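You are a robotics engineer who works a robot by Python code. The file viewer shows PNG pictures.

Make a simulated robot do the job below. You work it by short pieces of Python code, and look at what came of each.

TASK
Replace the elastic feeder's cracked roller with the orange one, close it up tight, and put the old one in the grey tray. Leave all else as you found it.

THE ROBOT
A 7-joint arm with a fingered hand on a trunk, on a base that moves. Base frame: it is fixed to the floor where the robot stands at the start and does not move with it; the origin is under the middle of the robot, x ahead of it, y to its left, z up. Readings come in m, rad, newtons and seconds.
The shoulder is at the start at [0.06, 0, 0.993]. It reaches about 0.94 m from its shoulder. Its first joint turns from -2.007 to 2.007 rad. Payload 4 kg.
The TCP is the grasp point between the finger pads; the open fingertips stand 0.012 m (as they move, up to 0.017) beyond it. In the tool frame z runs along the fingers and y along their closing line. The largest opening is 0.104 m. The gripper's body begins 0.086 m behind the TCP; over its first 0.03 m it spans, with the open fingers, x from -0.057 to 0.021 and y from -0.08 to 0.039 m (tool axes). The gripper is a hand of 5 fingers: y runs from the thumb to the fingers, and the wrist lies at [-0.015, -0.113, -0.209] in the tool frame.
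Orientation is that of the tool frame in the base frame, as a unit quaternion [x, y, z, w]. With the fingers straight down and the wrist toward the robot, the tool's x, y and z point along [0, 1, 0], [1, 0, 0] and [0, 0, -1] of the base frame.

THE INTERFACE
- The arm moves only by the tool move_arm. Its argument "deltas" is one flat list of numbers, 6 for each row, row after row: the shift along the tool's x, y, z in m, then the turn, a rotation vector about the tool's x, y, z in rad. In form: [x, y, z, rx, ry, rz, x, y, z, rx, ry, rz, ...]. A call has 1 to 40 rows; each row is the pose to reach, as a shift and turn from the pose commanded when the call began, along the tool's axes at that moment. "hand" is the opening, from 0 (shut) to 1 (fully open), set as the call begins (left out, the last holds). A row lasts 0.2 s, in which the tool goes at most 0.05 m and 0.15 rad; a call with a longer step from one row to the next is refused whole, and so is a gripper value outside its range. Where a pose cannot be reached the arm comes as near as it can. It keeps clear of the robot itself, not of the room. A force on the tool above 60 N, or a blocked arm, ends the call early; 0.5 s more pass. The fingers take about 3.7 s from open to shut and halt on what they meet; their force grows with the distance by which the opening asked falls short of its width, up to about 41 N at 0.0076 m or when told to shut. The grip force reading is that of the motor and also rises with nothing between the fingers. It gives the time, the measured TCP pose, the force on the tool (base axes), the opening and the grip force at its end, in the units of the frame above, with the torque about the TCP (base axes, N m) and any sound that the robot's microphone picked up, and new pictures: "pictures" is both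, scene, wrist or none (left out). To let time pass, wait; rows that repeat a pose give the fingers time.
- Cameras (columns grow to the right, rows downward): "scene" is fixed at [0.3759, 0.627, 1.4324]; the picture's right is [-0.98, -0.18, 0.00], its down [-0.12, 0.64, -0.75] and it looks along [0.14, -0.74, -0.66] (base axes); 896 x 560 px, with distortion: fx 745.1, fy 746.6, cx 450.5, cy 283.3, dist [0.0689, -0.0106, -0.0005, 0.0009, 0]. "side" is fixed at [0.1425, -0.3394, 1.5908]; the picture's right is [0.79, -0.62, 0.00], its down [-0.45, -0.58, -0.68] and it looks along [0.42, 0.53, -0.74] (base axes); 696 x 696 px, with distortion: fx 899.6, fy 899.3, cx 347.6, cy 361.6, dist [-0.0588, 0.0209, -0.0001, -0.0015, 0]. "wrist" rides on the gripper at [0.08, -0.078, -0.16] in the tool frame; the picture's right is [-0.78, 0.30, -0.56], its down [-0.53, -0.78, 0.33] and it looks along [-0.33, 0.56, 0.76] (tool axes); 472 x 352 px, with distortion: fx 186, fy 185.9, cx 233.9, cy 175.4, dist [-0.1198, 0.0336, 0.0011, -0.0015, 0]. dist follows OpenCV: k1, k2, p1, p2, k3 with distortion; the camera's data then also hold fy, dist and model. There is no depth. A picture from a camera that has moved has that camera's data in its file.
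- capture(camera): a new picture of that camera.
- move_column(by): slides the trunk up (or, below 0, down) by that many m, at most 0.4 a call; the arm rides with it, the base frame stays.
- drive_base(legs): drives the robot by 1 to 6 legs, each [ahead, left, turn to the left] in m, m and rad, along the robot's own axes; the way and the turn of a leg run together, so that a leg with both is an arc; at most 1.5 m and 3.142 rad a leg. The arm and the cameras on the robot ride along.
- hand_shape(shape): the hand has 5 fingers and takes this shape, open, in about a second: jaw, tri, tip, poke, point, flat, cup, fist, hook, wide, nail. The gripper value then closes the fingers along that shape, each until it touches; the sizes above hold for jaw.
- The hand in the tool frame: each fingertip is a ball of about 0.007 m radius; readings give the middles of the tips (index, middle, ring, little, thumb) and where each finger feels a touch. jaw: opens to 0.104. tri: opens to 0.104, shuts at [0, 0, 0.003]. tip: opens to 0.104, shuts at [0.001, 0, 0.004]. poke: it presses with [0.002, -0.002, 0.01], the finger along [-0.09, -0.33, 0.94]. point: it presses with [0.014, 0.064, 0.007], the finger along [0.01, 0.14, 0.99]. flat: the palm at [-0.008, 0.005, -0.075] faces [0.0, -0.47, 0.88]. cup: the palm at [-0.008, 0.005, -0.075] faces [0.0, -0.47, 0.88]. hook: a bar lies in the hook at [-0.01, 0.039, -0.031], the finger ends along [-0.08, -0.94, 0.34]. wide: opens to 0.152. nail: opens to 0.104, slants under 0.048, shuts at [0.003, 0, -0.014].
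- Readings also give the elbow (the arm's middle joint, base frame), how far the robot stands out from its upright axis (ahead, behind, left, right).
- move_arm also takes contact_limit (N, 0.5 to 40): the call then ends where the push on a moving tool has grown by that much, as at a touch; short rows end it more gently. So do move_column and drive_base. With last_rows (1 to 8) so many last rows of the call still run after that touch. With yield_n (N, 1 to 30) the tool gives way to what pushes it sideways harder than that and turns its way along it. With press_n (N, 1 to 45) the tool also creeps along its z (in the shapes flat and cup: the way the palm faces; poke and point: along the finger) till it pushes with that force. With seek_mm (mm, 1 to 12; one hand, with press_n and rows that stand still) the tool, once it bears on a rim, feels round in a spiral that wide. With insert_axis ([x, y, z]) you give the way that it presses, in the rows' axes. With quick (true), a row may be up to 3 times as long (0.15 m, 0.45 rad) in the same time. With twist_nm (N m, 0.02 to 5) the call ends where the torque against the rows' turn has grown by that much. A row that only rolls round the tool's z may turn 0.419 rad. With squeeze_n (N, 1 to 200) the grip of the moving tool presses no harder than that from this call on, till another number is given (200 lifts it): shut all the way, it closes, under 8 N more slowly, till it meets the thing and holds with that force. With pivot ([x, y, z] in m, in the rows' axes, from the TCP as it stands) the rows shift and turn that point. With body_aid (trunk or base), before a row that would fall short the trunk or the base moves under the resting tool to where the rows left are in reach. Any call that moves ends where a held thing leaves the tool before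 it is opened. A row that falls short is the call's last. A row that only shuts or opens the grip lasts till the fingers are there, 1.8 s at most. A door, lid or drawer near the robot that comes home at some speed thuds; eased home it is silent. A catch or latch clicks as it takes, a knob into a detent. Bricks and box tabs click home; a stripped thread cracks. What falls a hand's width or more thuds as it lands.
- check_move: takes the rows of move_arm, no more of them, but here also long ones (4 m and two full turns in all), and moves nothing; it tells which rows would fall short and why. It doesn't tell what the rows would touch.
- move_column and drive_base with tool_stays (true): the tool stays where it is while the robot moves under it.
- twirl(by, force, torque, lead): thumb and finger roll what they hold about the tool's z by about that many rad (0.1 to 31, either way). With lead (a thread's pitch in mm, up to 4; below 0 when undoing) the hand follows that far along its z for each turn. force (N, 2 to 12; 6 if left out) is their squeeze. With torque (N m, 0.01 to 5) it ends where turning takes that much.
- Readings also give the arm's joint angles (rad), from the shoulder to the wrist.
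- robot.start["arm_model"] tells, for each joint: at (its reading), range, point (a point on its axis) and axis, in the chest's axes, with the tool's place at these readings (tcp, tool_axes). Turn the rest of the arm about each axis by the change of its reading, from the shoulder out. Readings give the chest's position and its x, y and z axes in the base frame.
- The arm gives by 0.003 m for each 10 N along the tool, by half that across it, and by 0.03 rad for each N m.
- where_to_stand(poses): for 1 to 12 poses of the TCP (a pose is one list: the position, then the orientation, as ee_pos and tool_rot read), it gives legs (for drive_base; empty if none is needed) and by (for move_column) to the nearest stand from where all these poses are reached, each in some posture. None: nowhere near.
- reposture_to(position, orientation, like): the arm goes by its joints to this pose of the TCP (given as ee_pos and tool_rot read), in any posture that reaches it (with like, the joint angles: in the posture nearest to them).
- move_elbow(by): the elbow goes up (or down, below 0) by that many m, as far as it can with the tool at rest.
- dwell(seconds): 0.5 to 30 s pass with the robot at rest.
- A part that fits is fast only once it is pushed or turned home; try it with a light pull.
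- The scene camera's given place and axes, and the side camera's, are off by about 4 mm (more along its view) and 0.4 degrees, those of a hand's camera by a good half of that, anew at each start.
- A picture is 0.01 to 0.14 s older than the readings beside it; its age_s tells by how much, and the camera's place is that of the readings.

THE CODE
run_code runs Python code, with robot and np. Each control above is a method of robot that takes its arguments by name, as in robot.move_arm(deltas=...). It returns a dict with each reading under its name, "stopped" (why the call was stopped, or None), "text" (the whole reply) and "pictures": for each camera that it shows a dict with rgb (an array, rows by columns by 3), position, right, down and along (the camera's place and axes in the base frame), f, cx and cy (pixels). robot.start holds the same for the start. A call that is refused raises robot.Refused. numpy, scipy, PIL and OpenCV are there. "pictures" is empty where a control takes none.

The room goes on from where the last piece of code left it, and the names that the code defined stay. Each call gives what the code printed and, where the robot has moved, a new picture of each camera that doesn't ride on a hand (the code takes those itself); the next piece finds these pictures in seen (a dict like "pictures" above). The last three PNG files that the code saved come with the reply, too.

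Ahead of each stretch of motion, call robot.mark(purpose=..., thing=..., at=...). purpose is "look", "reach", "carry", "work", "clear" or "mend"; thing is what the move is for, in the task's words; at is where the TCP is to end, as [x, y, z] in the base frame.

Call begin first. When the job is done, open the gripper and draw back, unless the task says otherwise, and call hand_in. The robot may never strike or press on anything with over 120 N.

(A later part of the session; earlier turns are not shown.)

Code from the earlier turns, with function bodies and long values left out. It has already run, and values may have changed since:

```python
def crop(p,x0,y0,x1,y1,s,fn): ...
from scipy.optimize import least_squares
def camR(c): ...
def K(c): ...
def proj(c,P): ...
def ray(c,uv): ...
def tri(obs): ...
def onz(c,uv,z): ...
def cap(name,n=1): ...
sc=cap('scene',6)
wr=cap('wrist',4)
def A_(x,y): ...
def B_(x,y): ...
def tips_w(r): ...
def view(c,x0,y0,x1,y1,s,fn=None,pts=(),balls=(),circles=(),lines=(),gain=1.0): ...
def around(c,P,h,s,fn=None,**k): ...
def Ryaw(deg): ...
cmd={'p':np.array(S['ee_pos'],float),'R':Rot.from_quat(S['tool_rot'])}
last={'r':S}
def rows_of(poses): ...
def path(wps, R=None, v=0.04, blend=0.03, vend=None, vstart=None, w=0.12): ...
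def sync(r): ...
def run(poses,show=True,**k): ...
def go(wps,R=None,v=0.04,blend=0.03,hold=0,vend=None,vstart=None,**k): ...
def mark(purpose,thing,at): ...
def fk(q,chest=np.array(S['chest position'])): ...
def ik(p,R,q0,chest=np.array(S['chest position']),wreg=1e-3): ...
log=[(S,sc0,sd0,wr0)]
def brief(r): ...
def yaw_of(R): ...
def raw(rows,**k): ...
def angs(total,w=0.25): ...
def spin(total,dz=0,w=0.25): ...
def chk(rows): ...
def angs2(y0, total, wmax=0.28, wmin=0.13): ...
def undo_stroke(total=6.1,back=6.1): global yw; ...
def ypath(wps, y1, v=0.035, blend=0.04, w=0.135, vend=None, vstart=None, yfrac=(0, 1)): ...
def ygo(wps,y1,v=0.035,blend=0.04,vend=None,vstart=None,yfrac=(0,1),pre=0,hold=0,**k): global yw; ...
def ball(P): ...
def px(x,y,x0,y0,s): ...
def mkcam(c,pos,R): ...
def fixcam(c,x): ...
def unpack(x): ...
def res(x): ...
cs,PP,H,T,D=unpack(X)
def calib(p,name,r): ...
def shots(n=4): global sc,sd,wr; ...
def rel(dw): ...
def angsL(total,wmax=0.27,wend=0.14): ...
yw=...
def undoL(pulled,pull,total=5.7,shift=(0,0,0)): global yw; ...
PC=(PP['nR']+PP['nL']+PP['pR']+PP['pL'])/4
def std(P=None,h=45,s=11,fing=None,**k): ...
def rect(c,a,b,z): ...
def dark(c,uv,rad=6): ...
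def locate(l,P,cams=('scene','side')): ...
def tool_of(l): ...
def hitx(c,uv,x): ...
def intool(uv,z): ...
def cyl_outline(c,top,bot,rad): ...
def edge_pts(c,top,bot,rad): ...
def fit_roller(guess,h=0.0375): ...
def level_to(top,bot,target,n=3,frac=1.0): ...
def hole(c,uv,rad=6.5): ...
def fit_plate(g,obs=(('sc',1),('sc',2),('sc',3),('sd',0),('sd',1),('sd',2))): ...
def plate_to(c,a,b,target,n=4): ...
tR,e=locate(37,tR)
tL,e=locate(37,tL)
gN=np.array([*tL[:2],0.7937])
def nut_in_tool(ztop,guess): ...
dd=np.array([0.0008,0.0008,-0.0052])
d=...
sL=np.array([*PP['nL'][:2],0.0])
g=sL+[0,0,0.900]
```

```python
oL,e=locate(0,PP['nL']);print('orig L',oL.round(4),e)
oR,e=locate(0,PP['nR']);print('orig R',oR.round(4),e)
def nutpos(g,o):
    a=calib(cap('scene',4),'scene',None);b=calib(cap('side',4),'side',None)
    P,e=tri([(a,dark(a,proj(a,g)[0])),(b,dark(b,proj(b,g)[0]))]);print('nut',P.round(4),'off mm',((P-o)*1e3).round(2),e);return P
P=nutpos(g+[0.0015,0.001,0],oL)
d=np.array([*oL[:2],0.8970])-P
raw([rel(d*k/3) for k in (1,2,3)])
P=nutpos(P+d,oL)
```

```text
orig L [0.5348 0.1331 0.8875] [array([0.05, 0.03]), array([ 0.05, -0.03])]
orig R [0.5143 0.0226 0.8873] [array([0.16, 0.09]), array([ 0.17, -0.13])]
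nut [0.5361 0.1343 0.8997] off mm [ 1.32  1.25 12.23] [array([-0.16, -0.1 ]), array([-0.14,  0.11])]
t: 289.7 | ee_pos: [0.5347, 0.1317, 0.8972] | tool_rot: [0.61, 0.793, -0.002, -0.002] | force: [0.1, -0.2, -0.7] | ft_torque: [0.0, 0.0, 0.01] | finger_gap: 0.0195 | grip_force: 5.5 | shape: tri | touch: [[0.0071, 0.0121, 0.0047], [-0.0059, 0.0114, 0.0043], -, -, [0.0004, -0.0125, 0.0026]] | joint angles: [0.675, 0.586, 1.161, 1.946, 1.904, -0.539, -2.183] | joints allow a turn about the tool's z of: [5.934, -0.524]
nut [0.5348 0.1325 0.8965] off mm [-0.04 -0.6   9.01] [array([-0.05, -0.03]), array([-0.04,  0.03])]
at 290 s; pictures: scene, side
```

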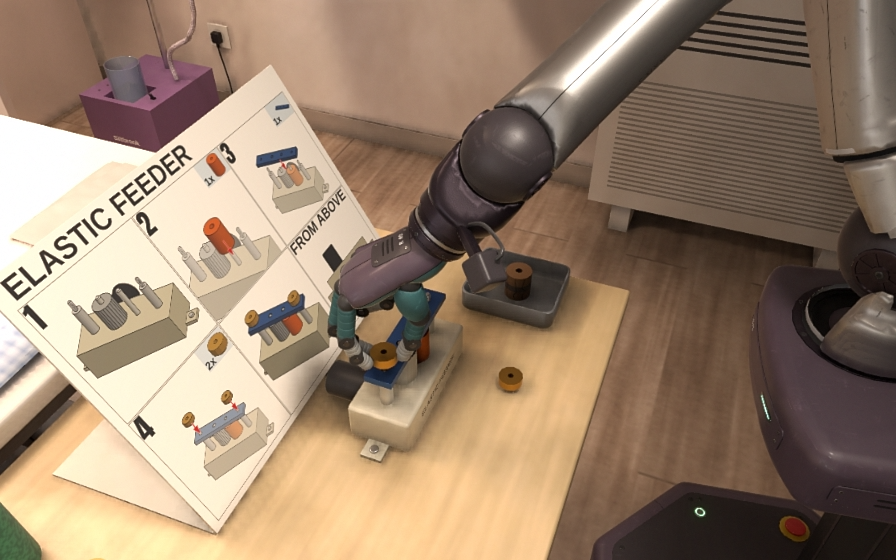

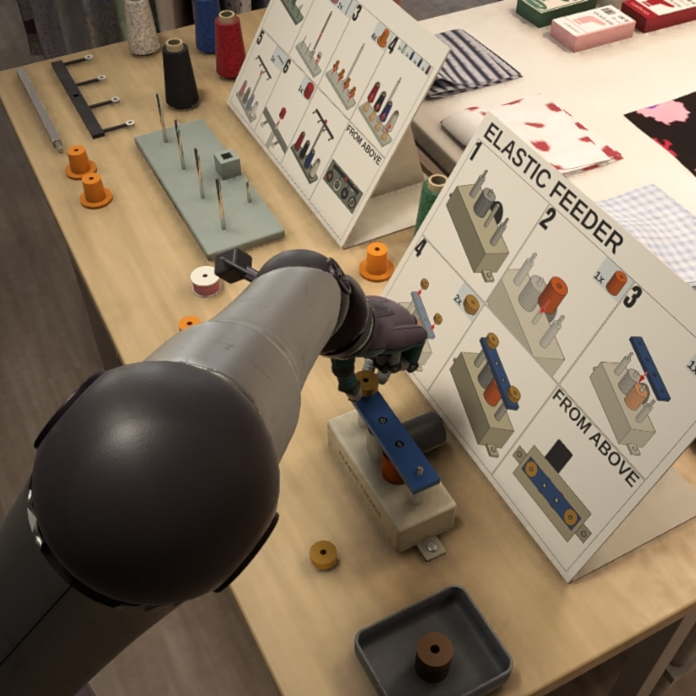

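```python
mark('work','left thumb nut of the feeder',sL+[0,0,0.8865])
r=raw([rel([0,0.0005,-z]) for z in np.arange(0.0004,0.0081,0.0007)],contact_limit=2.0)
P=nutpos(np.array([*oL[:2],r['ee_pos'][2]]),oL)
std(P=P,pts=[P],circles=[(P,.014),(P-[0,0,.01],.014)])
```

```text
t: 292.3 | ee_pos: [0.5355, 0.1323, 0.8903] | tool_rot: [0.61, 0.793, -0.002, -0.002] | force: [-0.4, -0.6, -0.4] | ft_torque: [-0.02, -0.03, 0.03] | finger_gap: 0.0188 | grip_force: 4.7 | shape: tri | touch: [[0.0068, 0.0117, 0.0039], [-0.0047, 0.0106, 0.0039], -, -, [0.0007, -0.0137, 0.0028]] | joint angles: [0.661, 0.593, 1.143, 1.946, 1.883, -0.531, -2.166] | joints allow a turn about the tool's z of: [5.934, -0.524] | stopped in row 10: the force on the tool changed by as much as was asked; the commanded pose now lies on the row's line, as far along as the tool got
nut [0.535  0.1331 0.8915] off mm [0.2  0.01 3.96] [array([-0.05, -0.03]), array([-0.04,  0.03])]
log idx 41 tcp est [0.5355 0.1324 0.8902] cmd [0.5355 0.1323 0.8903] yaw 15.0
crop origin 338 310 scale 11
crop origin 320 337 scale 11
crop origin 184 164 scale 11
at 292 s; pictures: scene, side, a.png, b.png, c.png
```

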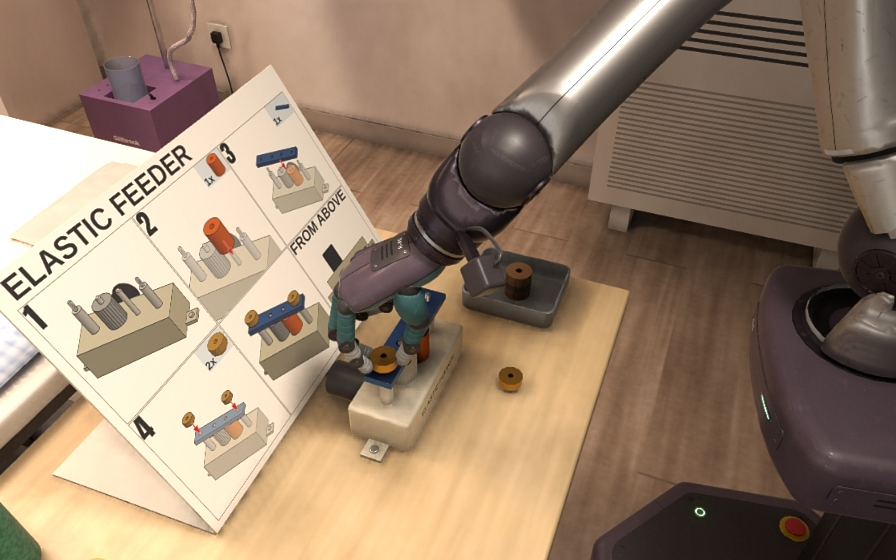

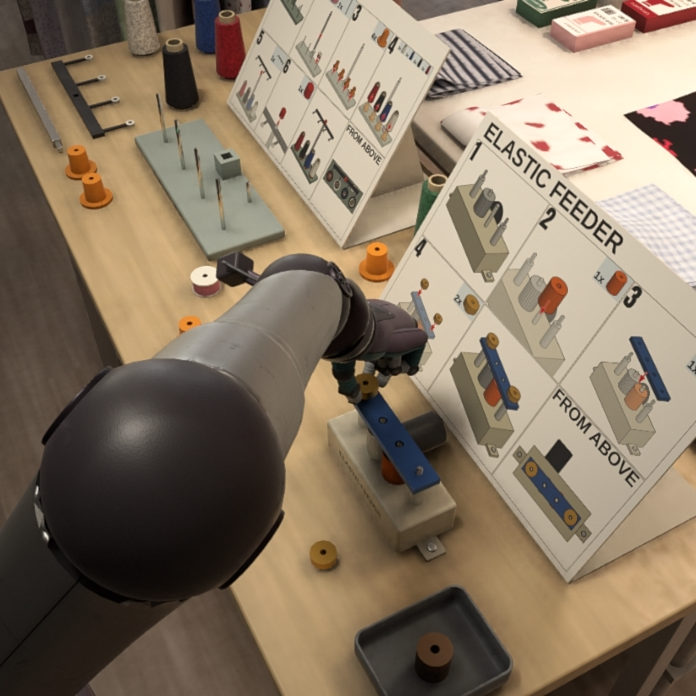

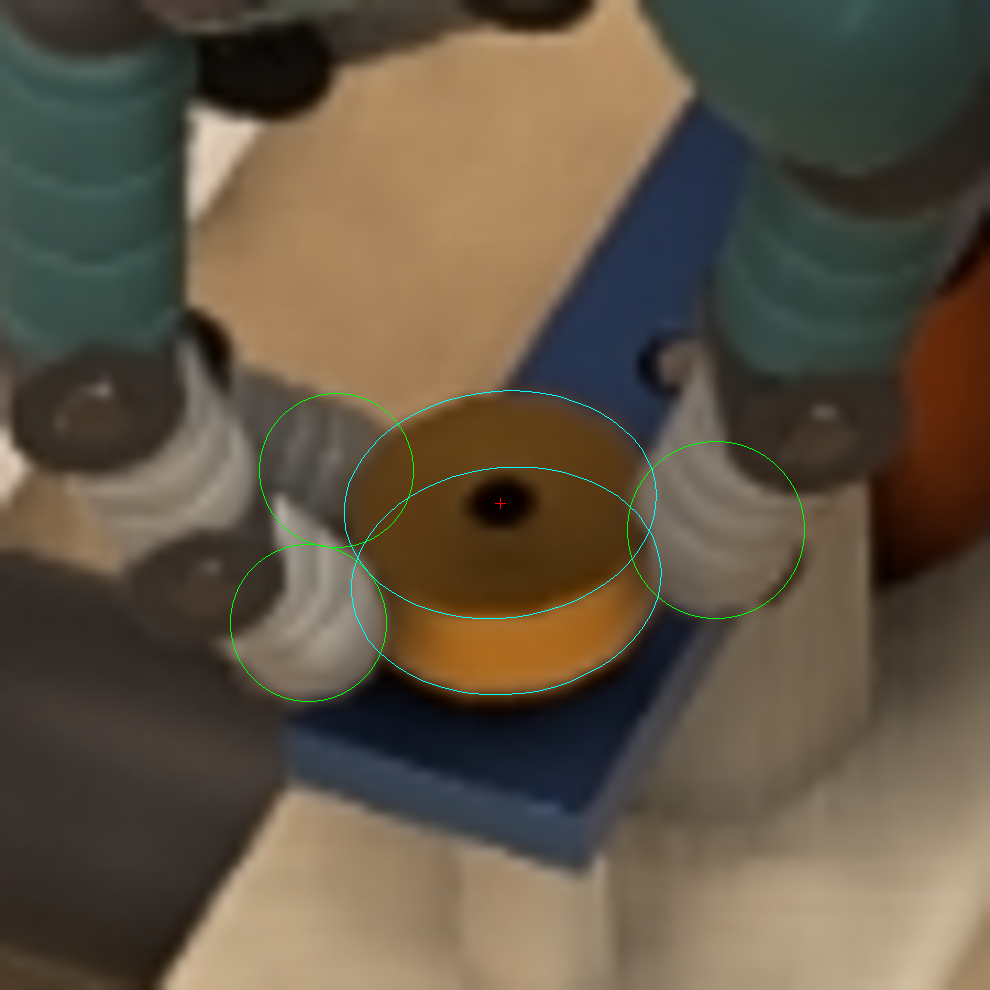

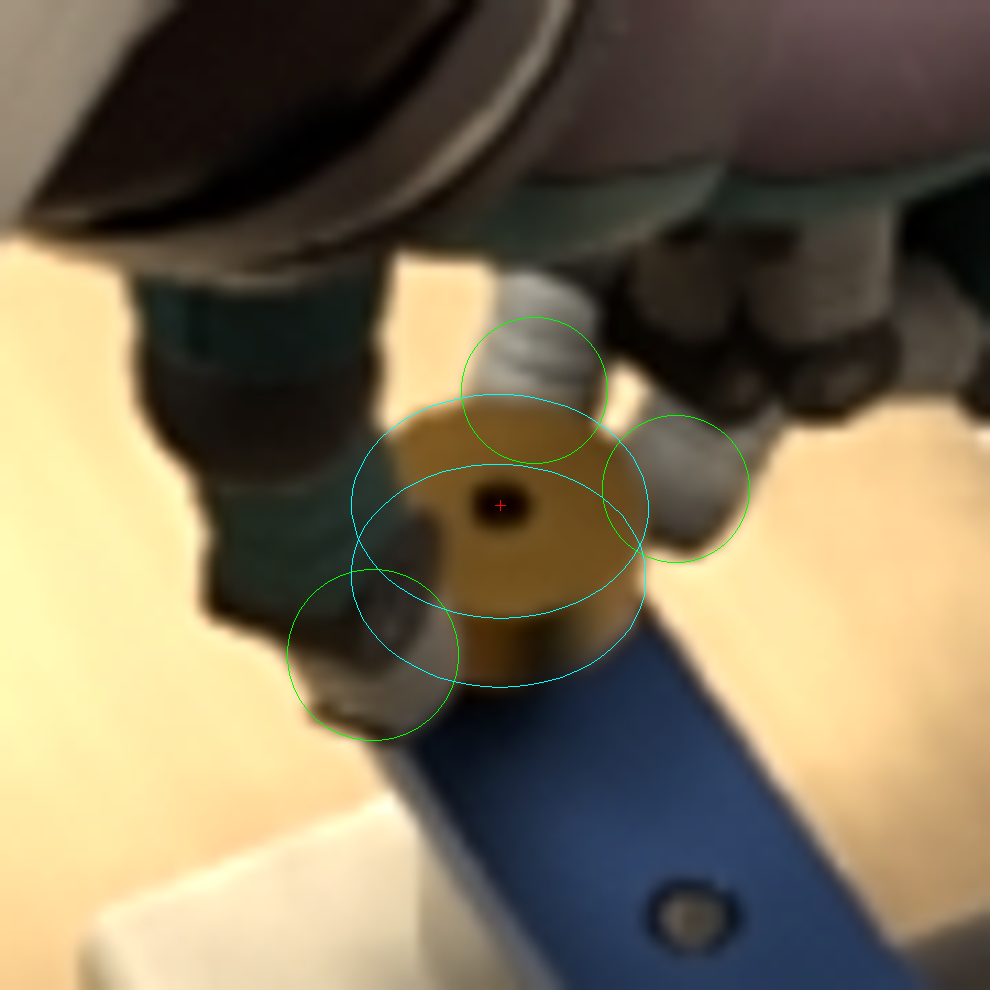

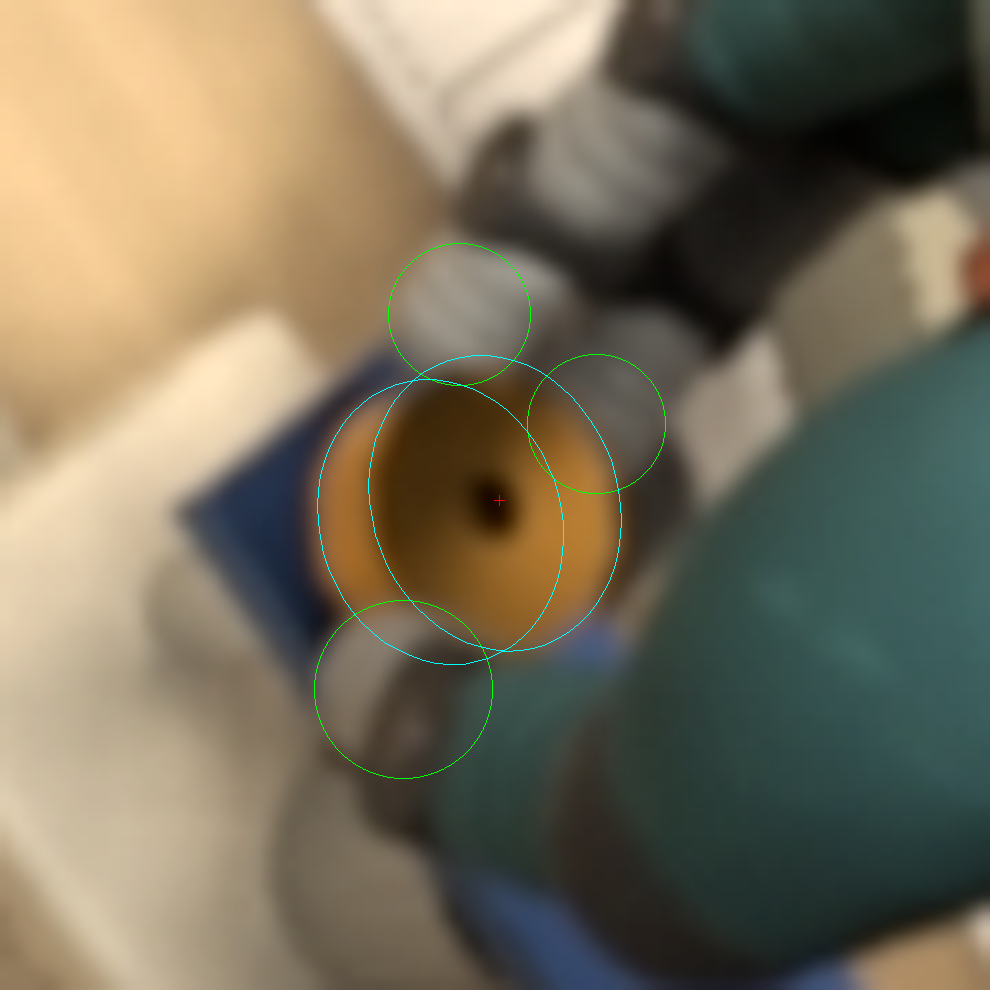

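```python
def fixyaw(guess):
    global yw
    a=np.radians(yaw_of(cmd['R']));yw=a+2*np.pi*np.round((guess-a)/2/np.pi)
def on_stroke(total=5.55,push=0.0,twist=0.14,wmax=0.27):
    A=angsL(total,wmax);rows=[[0,0,push+0.001*a/6.28,0,0,a] for a in A];t=chk(rows);assert t.startswith('every'),t
    y0=yw;r=raw(rows,twist_nm=twist);fixyaw(y0-total/2);print('turned',round(y0-yw,2));return r
def nut_h(o,hg,cam='scene'):
    a=calib(cap(cam,6),cam,None);uv=dark(a,proj(a,o+[0,0,hg])[0])
    a0=calib(log[0][1 if cam=='scene' else 2],cam,None);bias=dark(a0,proj(a0,o)[0])-proj(a0,o)[0]
    s=least_squares(lambda h:proj(a,o+[0,0,h[0]])[0]+bias-uv,[hg],x_scale=1e-3);print(cam,'nut height over seat mm',round(s.x[0]*1e3,2),s.fun.round(2));return s.x[0]
r=on_stroke(push=0.0006)
h=nut_h(oL,0.003)
P=oL+[0,0,h];std(P=P,pts=[P],circles=[(P,.014),(P-[0,0,.01],.014)])
```

```text
t: 297.8 | ee_pos: [0.5349, 0.1325, 0.8895] | tool_rot: [0.284, 0.959, 0.0, 0.0] | force: [-1.3, 0.4, 0.8] | ft_torque: [0.02, 0.01, 0.04] | finger_gap: 0.0199 | grip_force: 6.4 | shape: tri | touch: [[0.0075, 0.0117, 0.0038], [-0.0058, 0.0111, 0.0034], -, -, [0.0003, -0.013, 0.0032]] | joint angles: [0.817, 0.88, 1.304, 1.791, 2.484, -0.609, 2.74] | joints allow a turn about the tool's z of: [0.349, -6.109]
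turned 5.55
scene nut height over seat mm 3.2 [ 0.26 -0.02]
log idx 42 tcp est [0.535  0.1329 0.889 ] cmd [0.5355 0.1323 0.8888] yaw -303.1
crop origin 338 311 scale 11
crop origin 320 338 scale 11
crop origin 185 164 scale 11
at 298 s; pictures: scene, side, a.png, b.png, c.png
```

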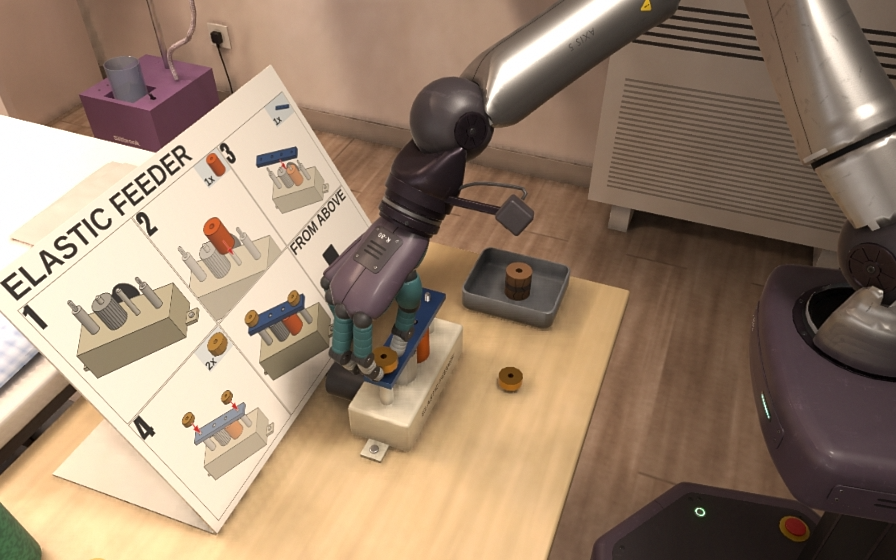

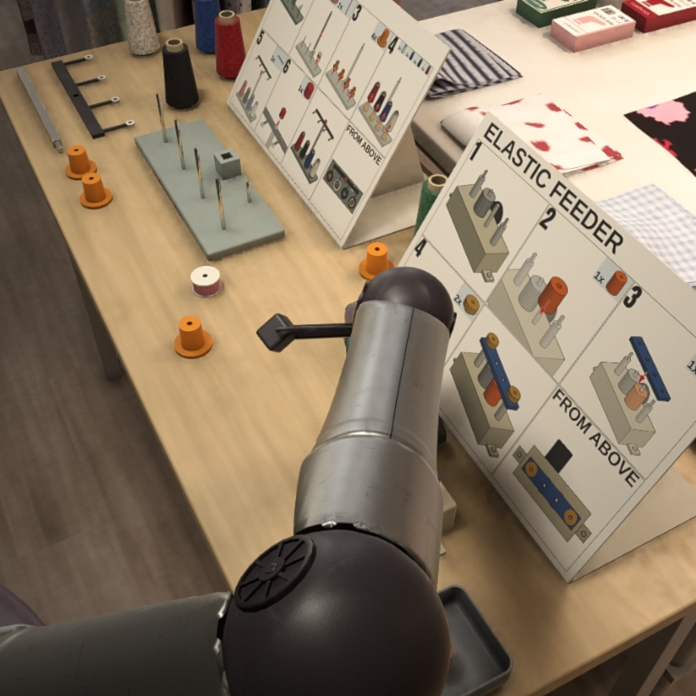

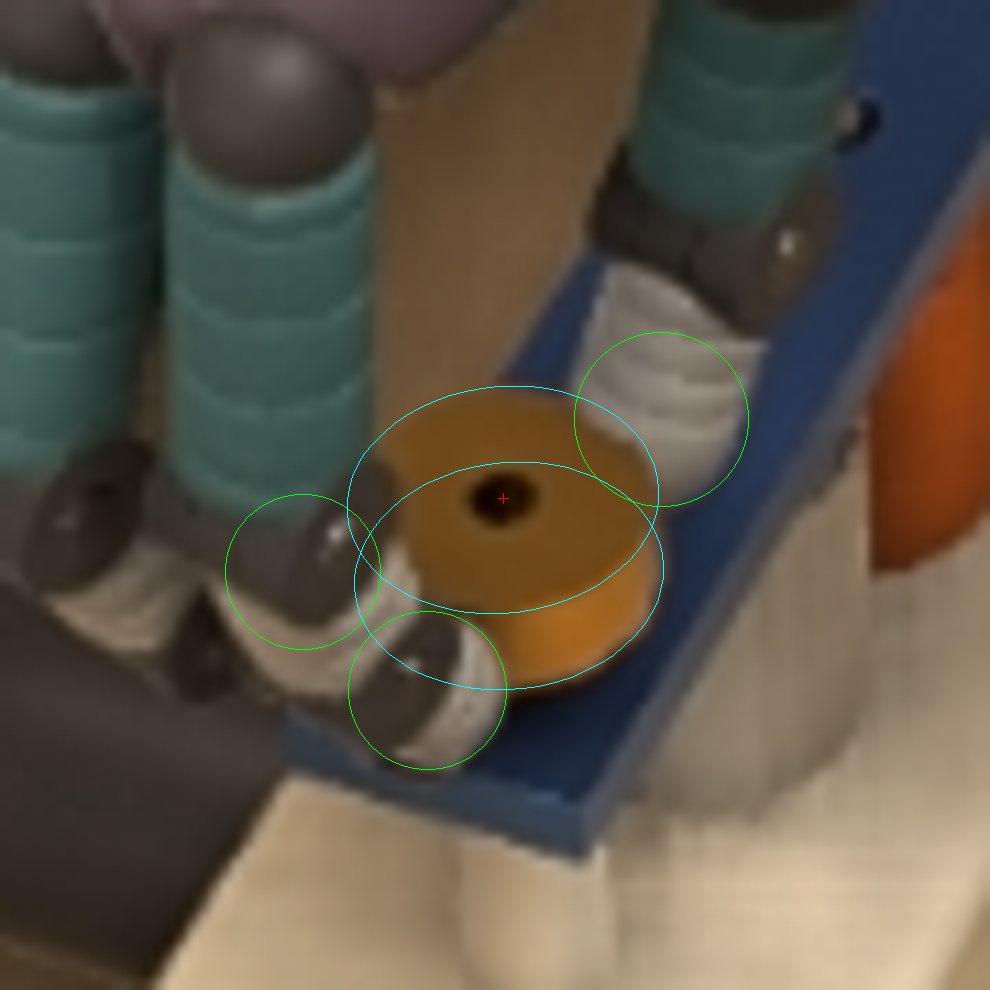

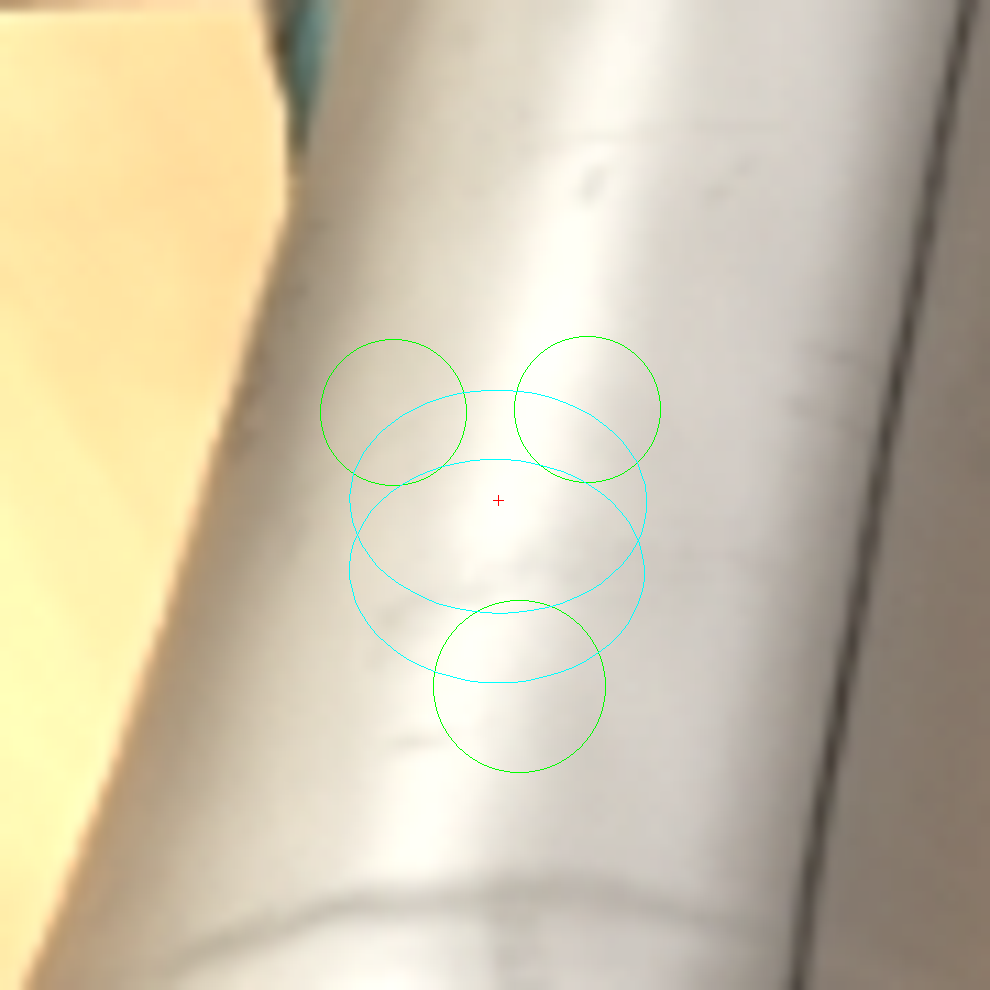

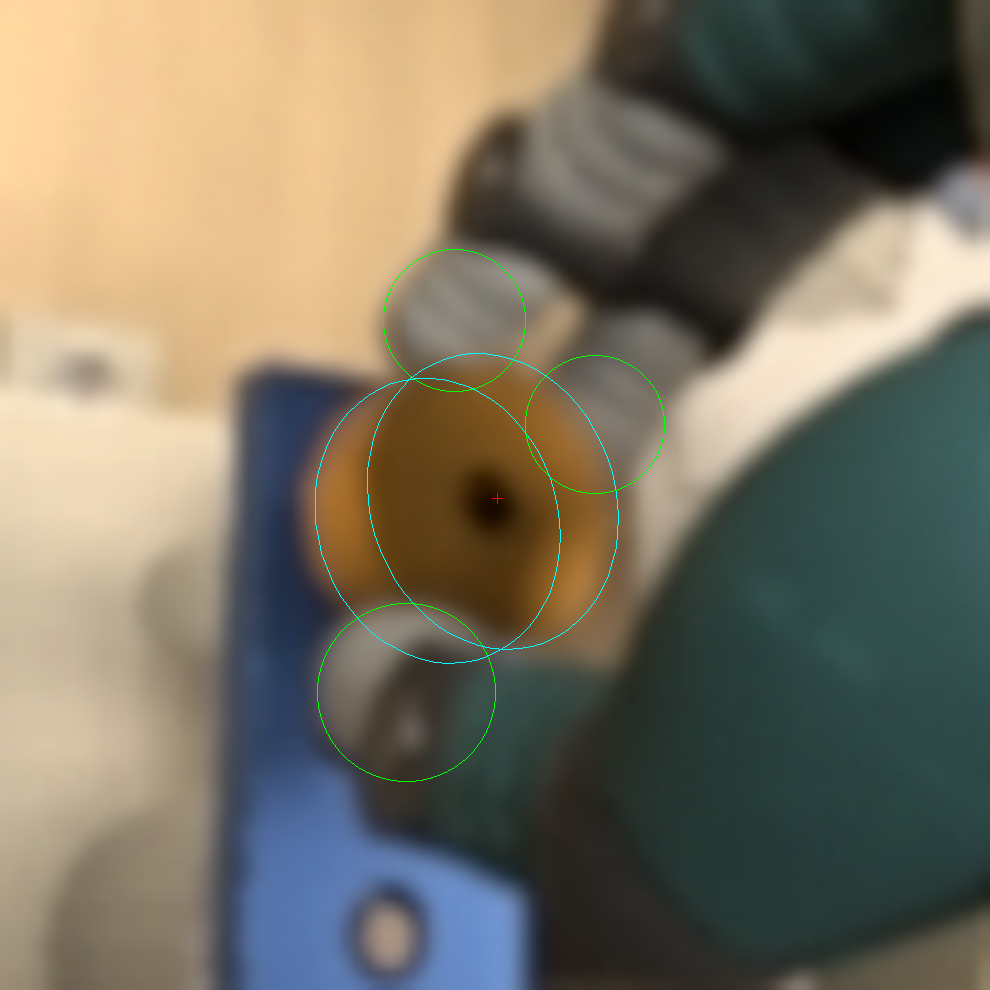

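```python
def rewind(total,lift=0.0,shift=(0,0,0),sq=7):
    global yw
    b=np.array(rel(np.array(shift)+[0,0,lift]))
    rows=[b,b,b]+[b+[0,0,0,0,0,a] for a in angsL(-total,0.33,0.17)];t=chk(rows);assert t.startswith('every'),t
    r=raw(rows,hand=0.37);assert not r['stopped'];yw+=total
    r=raw([[0]*6],hand=0.0,squeeze_n=sq)
    assert 0.016<r['finger_gap']<0.028 and np.linalg.norm(r['force'])<5
    return r
mark('work','left thumb nut of the feeder',sL+[0,0,0.8865])
for i in range(3):
    rewind(5.65,lift=0.0004 if i==0 else 0)
    r=on_stroke(5.65)
    h=nut_h(oL,h-0.0009)
    if r['stopped']: break
P=oL+[0,0,h];std(P=P,pts=[P],circles=[(P,.014),(P-[0,0,.01],.014)])
```

```text
t: 304.2 | ee_pos: [0.5345, 0.1321, 0.8892] | tool_rot: [0.567, 0.824, 0.0, 0.001] | force: [0.6, 0.5, 0.9] | ft_torque: [0.02, 0.0, 0.02] | finger_gap: 0.0371 | grip_force: 0.0 | shape: tri | joint angles: [0.784, 0.785, 1.349, 1.944, 1.745, -0.654, -2.246] | joints allow a turn about the tool's z of: [6.109, -0.524]
t: 305.8 | ee_pos: [0.5346, 0.1323, 0.8895] | tool_rot: [0.567, 0.824, 0.001, 0.001] | force: [0.2, 0.5, 0.3] | mean force: [0.42, 0.42, 0.06] | ft_torque: [0.04, 0.01, 0.0] | finger_gap: 0.0183 | grip_force: 4.9 | shape: tri | touch: [[0.0063, 0.0124, 0.0054], [-0.0059, 0.0118, 0.0023], -, -, [-0.0002, -0.014, 0.0029]] | joint angles: [0.784, 0.785, 1.351, 1.944, 1.747, -0.656, -2.246] | joints allow a turn about the tool's z of: [6.109, -0.524]
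t: 311.5 | ee_pos: [0.5365, 0.1335, 0.8892] | tool_rot: [0.283, 0.959, 0.002, 0.0] | force: [-3.6, 1.9, 1.5] | ft_torque: [-0.01, 0.02, 0.06] | finger_gap: 0.0181 | grip_force: 7.1 | shape: tri | touch: [[0.006, 0.0123, 0.0051], [-0.0053, 0.0125, 0.0035], -, -, [0.0011, -0.0135, 0.0022]] | joint angles: [0.819, 0.873, 1.297, 1.791, 2.503, -0.602, 2.726] | joints allow a turn about the tool's z of: [0.349, -6.109]
turned 5.65
scene nut height over seat mm 2.17 [ 0.07 -0.01]
t: 317.7 | ee_pos: [0.5357, 0.1321, 0.8896] | tool_rot: [0.567, 0.824, -0.001, 0.001] | force: [0.3, -0.1, -0.1] | ft_torque: [0.04, -0.01, 0.0] | finger_gap: 0.0398 | grip_force: 0.0 | shape: tri | joint angles: [0.778, 0.787, 1.344, 1.944, 1.737, -0.654, -2.239] | joints allow a turn about the tool's z of: [6.109, -0.524]
t: 319.6 | ee_pos: [0.5359, 0.1322, 0.8898] | tool_rot: [0.568, 0.823, 0.0, 0.002] | force: [0.1, 0.2, 0.1] | mean force: [0.12, 0.41, 0.4] | ft_torque: [0.03, 0.01, -0.03] | finger_gap: 0.0183 | grip_force: 5.0 | shape: tri | touch: [[0.0053, 0.0109, 0.0042], [-0.0068, 0.0099, 0.0039], -, -, [-0.0013, -0.0151, 0.0025]] | joint angles: [0.778, 0.787, 1.344, 1.943, 1.738, -0.656, -2.238] | joints allow a turn about the tool's z of: [6.109, -0.524]
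t: 325.4 | ee_pos: [0.5353, 0.1319, 0.8896] | tool_rot: [0.283, 0.959, 0.001, 0.001] | force: [0.5, 2.0, -0.7] | ft_torque: [0.0, -0.02, 0.02] | finger_gap: 0.0191 | grip_force: 4.7 | shape: tri | touch: [[0.0064, 0.0104, 0.0041], [-0.0061, 0.0108, 0.004], -, -, [0.0005, -0.0139, 0.0028]] | joint angles: [0.815, 0.871, 1.293, 1.794, 2.501, -0.597, 2.728] | joints allow a turn about the tool's z of: [0.349, -6.109]
turned 5.65
scene nut height over seat mm 1.14 [ 0.23 -0.02]
t: 331.9 | ee_pos: [0.5354, 0.1316, 0.8887] | tool_rot: [0.568, 0.823, 0.002, 0.001] | force: [0.6, -0.1, 0.0] | ft_torque: [0.0, 0.01, -0.02] | finger_gap: 0.038 | grip_force: 0.0 | shape: tri | joint angles: [0.787, 0.794, 1.354, 1.95, 1.726, -0.658, -2.232] | joints allow a turn about the tool's z of: [6.109, -0.524]
t: 333.6 | ee_pos: [0.5352, 0.1318, 0.8884] | tool_rot: [0.568, 0.823, 0.002, 0.001] | force: [-0.7, 0.7, -0.3] | mean force: [0.0, 0.19, 0.12] | ft_torque: [-0.02, 0.02, 0.04] | finger_gap: 0.0179 | grip_force: 7.0 | shape: tri | touch: [[0.0061, 0.0114, 0.0038], [-0.0082, 0.0111, 0.0039], -, -, [-0.0012, -0.0145, 0.0025]] | joint angles: [0.785, 0.796, 1.354, 1.95, 1.726, -0.658, -2.231] | joints allow a turn about the tool's z of: [6.109, -0.524]
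t: 339.3 | ee_pos: [0.5359, 0.1336, 0.8873] | tool_rot: [0.284, 0.959, 0.001, -0.002] | force: [-2.5, 2.2, 0.0] | ft_torque: [-0.03, 0.03, 0.03] | finger_gap: 0.0193 | grip_force: 6.7 | shape: tri | touch: [[0.0065, 0.0107, 0.0044], [-0.0077, 0.0113, 0.0035], -, -, [-0.0012, -0.0146, 0.003]] | joint angles: [0.82, 0.892, 1.311, 1.791, 2.468, -0.611, 2.751] | joints allow a turn about the tool's z of: [0.349, -6.109]
turned 5.65
scene nut height over seat mm 0.46 [ 0.16 -0.01]
log idx 43 tcp est [0.5356 0.133  0.8872] cmd [0.5355 0.1323 0.8865] yaw -303.1
crop origin 338 313 scale 11
crop origin 320 340 scale 11
crop origin 184 164 scale 11
at 339 s; pictures: scene, side, a.png, b.png, c.png
```

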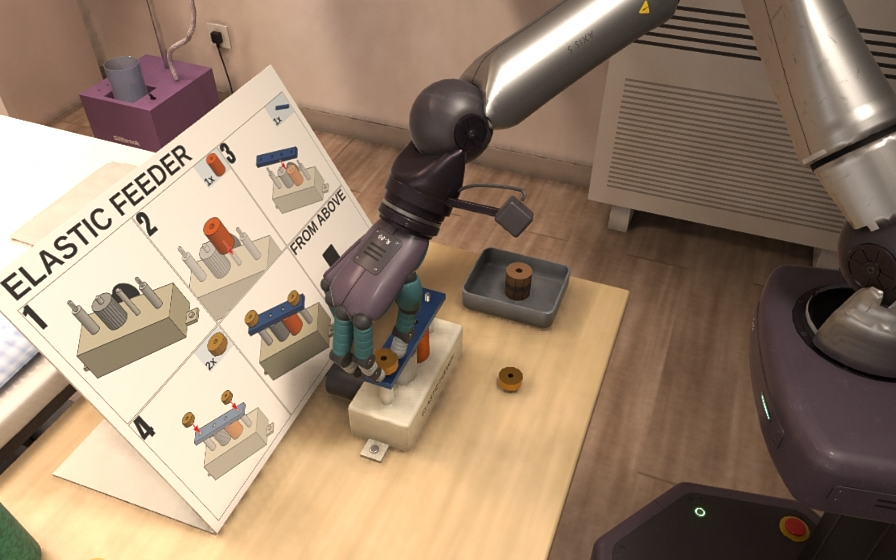

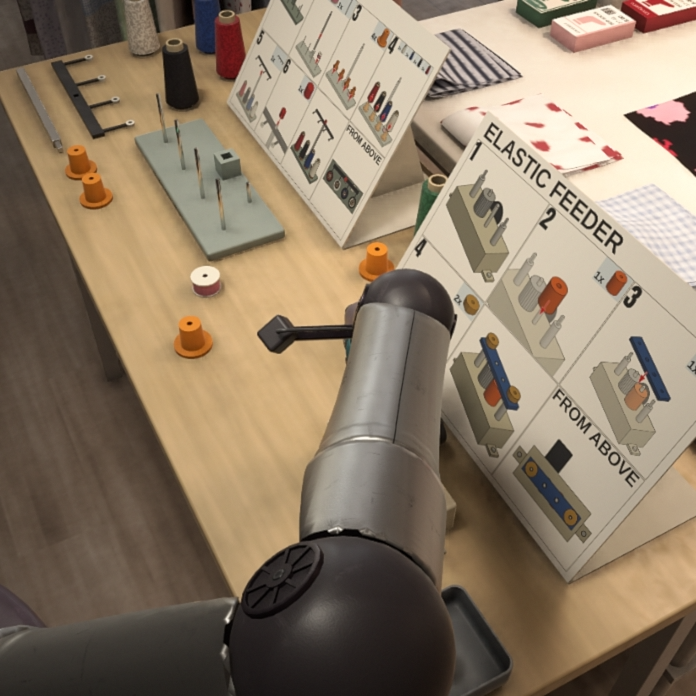

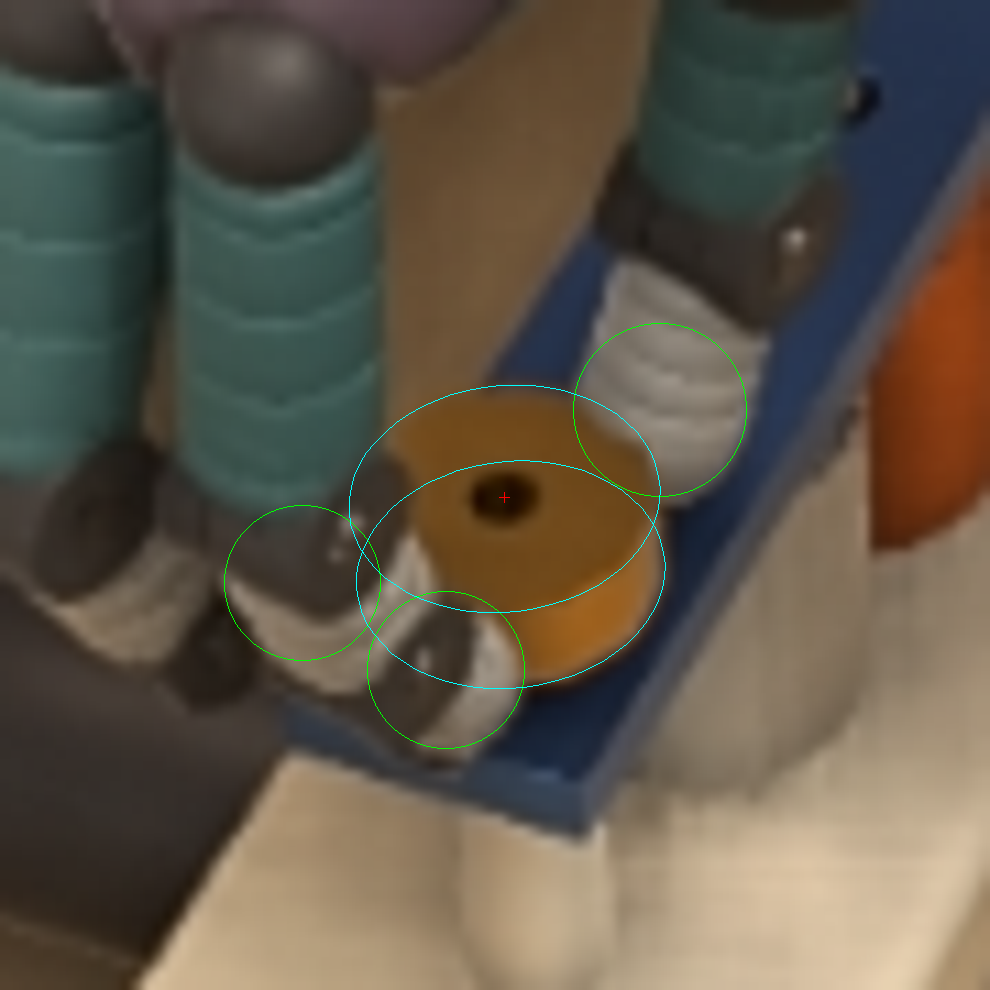

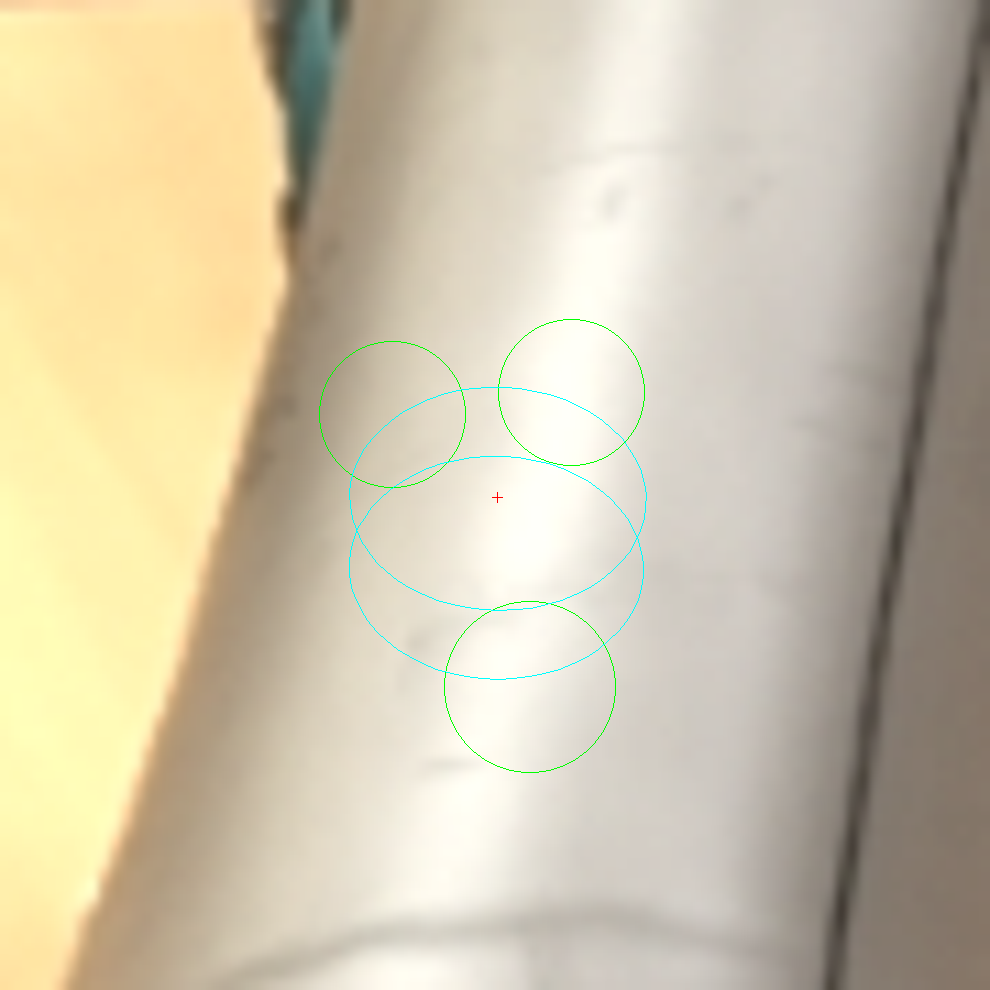

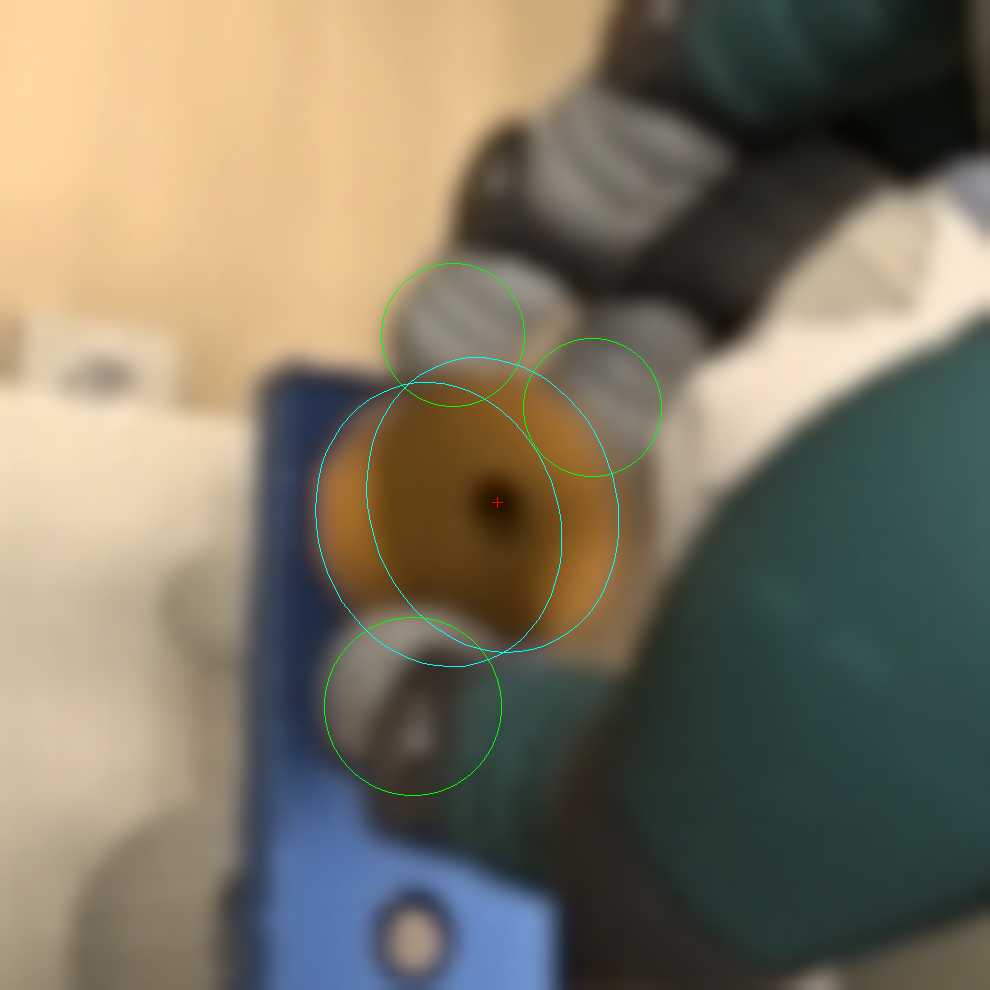

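```python
rewind(5.0,shift=(-0.0004,0.0005,-0.0002),sq=10)
r=on_stroke(4.9,twist=0.12,wmax=0.15)
h=nut_h(oL,0)
P=oL;std(P=P,pts=[P],circles=[(P,.014),(P-[0,0,.01],.014)])
```

```text
t: 345.4 | ee_pos: [0.5345, 0.1329, 0.8864] | tool_rot: [0.8, 0.6, 0.002, 0.0] | force: [-0.4, -0.5, 0.0] | ft_torque: [-0.01, 0.04, 0.01] | finger_gap: 0.0377 | grip_force: 0.1 | shape: tri | joint angles: [0.49, 0.654, 1.157, 1.922, 1.672, -0.972, -1.457] | joints allow a turn about the tool's z of: [5.411, -1.047]
t: 347.0 | ee_pos: [0.5348, 0.1322, 0.8876] | tool_rot: [0.801, 0.599, 0.002, 0.001] | force: [1.4, 0.3, 0.9] | mean force: [1.03, -0.09, 0.13] | ft_torque: [0.0, 0.0, 0.02] | finger_gap: 0.0188 | grip_force: 9.9 | shape: tri | touch: [[0.008, 0.0109, 0.0039], [-0.0071, 0.0107, 0.0036], -, -, [0.001, -0.0135, 0.0029]] | joint angles: [0.489, 0.653, 1.157, 1.92, 1.674, -0.976, -1.457] | joints allow a turn about the tool's z of: [5.411, -1.047]
t: 353.7 | ee_pos: [0.5343, 0.1323, 0.8871] | tool_rot: [-0.288, 0.958, 0.0, -0.002] | force: [-1.4, -0.4, -0.3] | ft_torque: [0.01, 0.0, 0.1] | finger_gap: 0.0193 | grip_force: 10.1 | shape: tri | touch: [[0.0073, 0.0106, 0.004], [-0.0081, 0.011, 0.0034], -, -, [-0.0014, -0.0154, 0.0031]] | joint angles: [0.571, 1.264, 1.473, 1.295, 2.534, -1.492, 1.665] | joints allow a turn about the tool's z of: [1.571, -4.887] | stopped in row 27: the torque grew by the amount asked; the commanded pose is now the measured one
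turned 3.84
scene nut height over seat mm -1.09 [10.56 -0.85]
log idx 44 tcp est [0.5341 0.1327 0.8865] cmd [0.5343 0.1323 0.8871] yaw -236.5
crop origin 338 313 scale 11
crop origin 320 340 scale 11
crop origin 185 165 scale 11
at 354 s; pictures: scene, side, a.png, b.png, c.png
```

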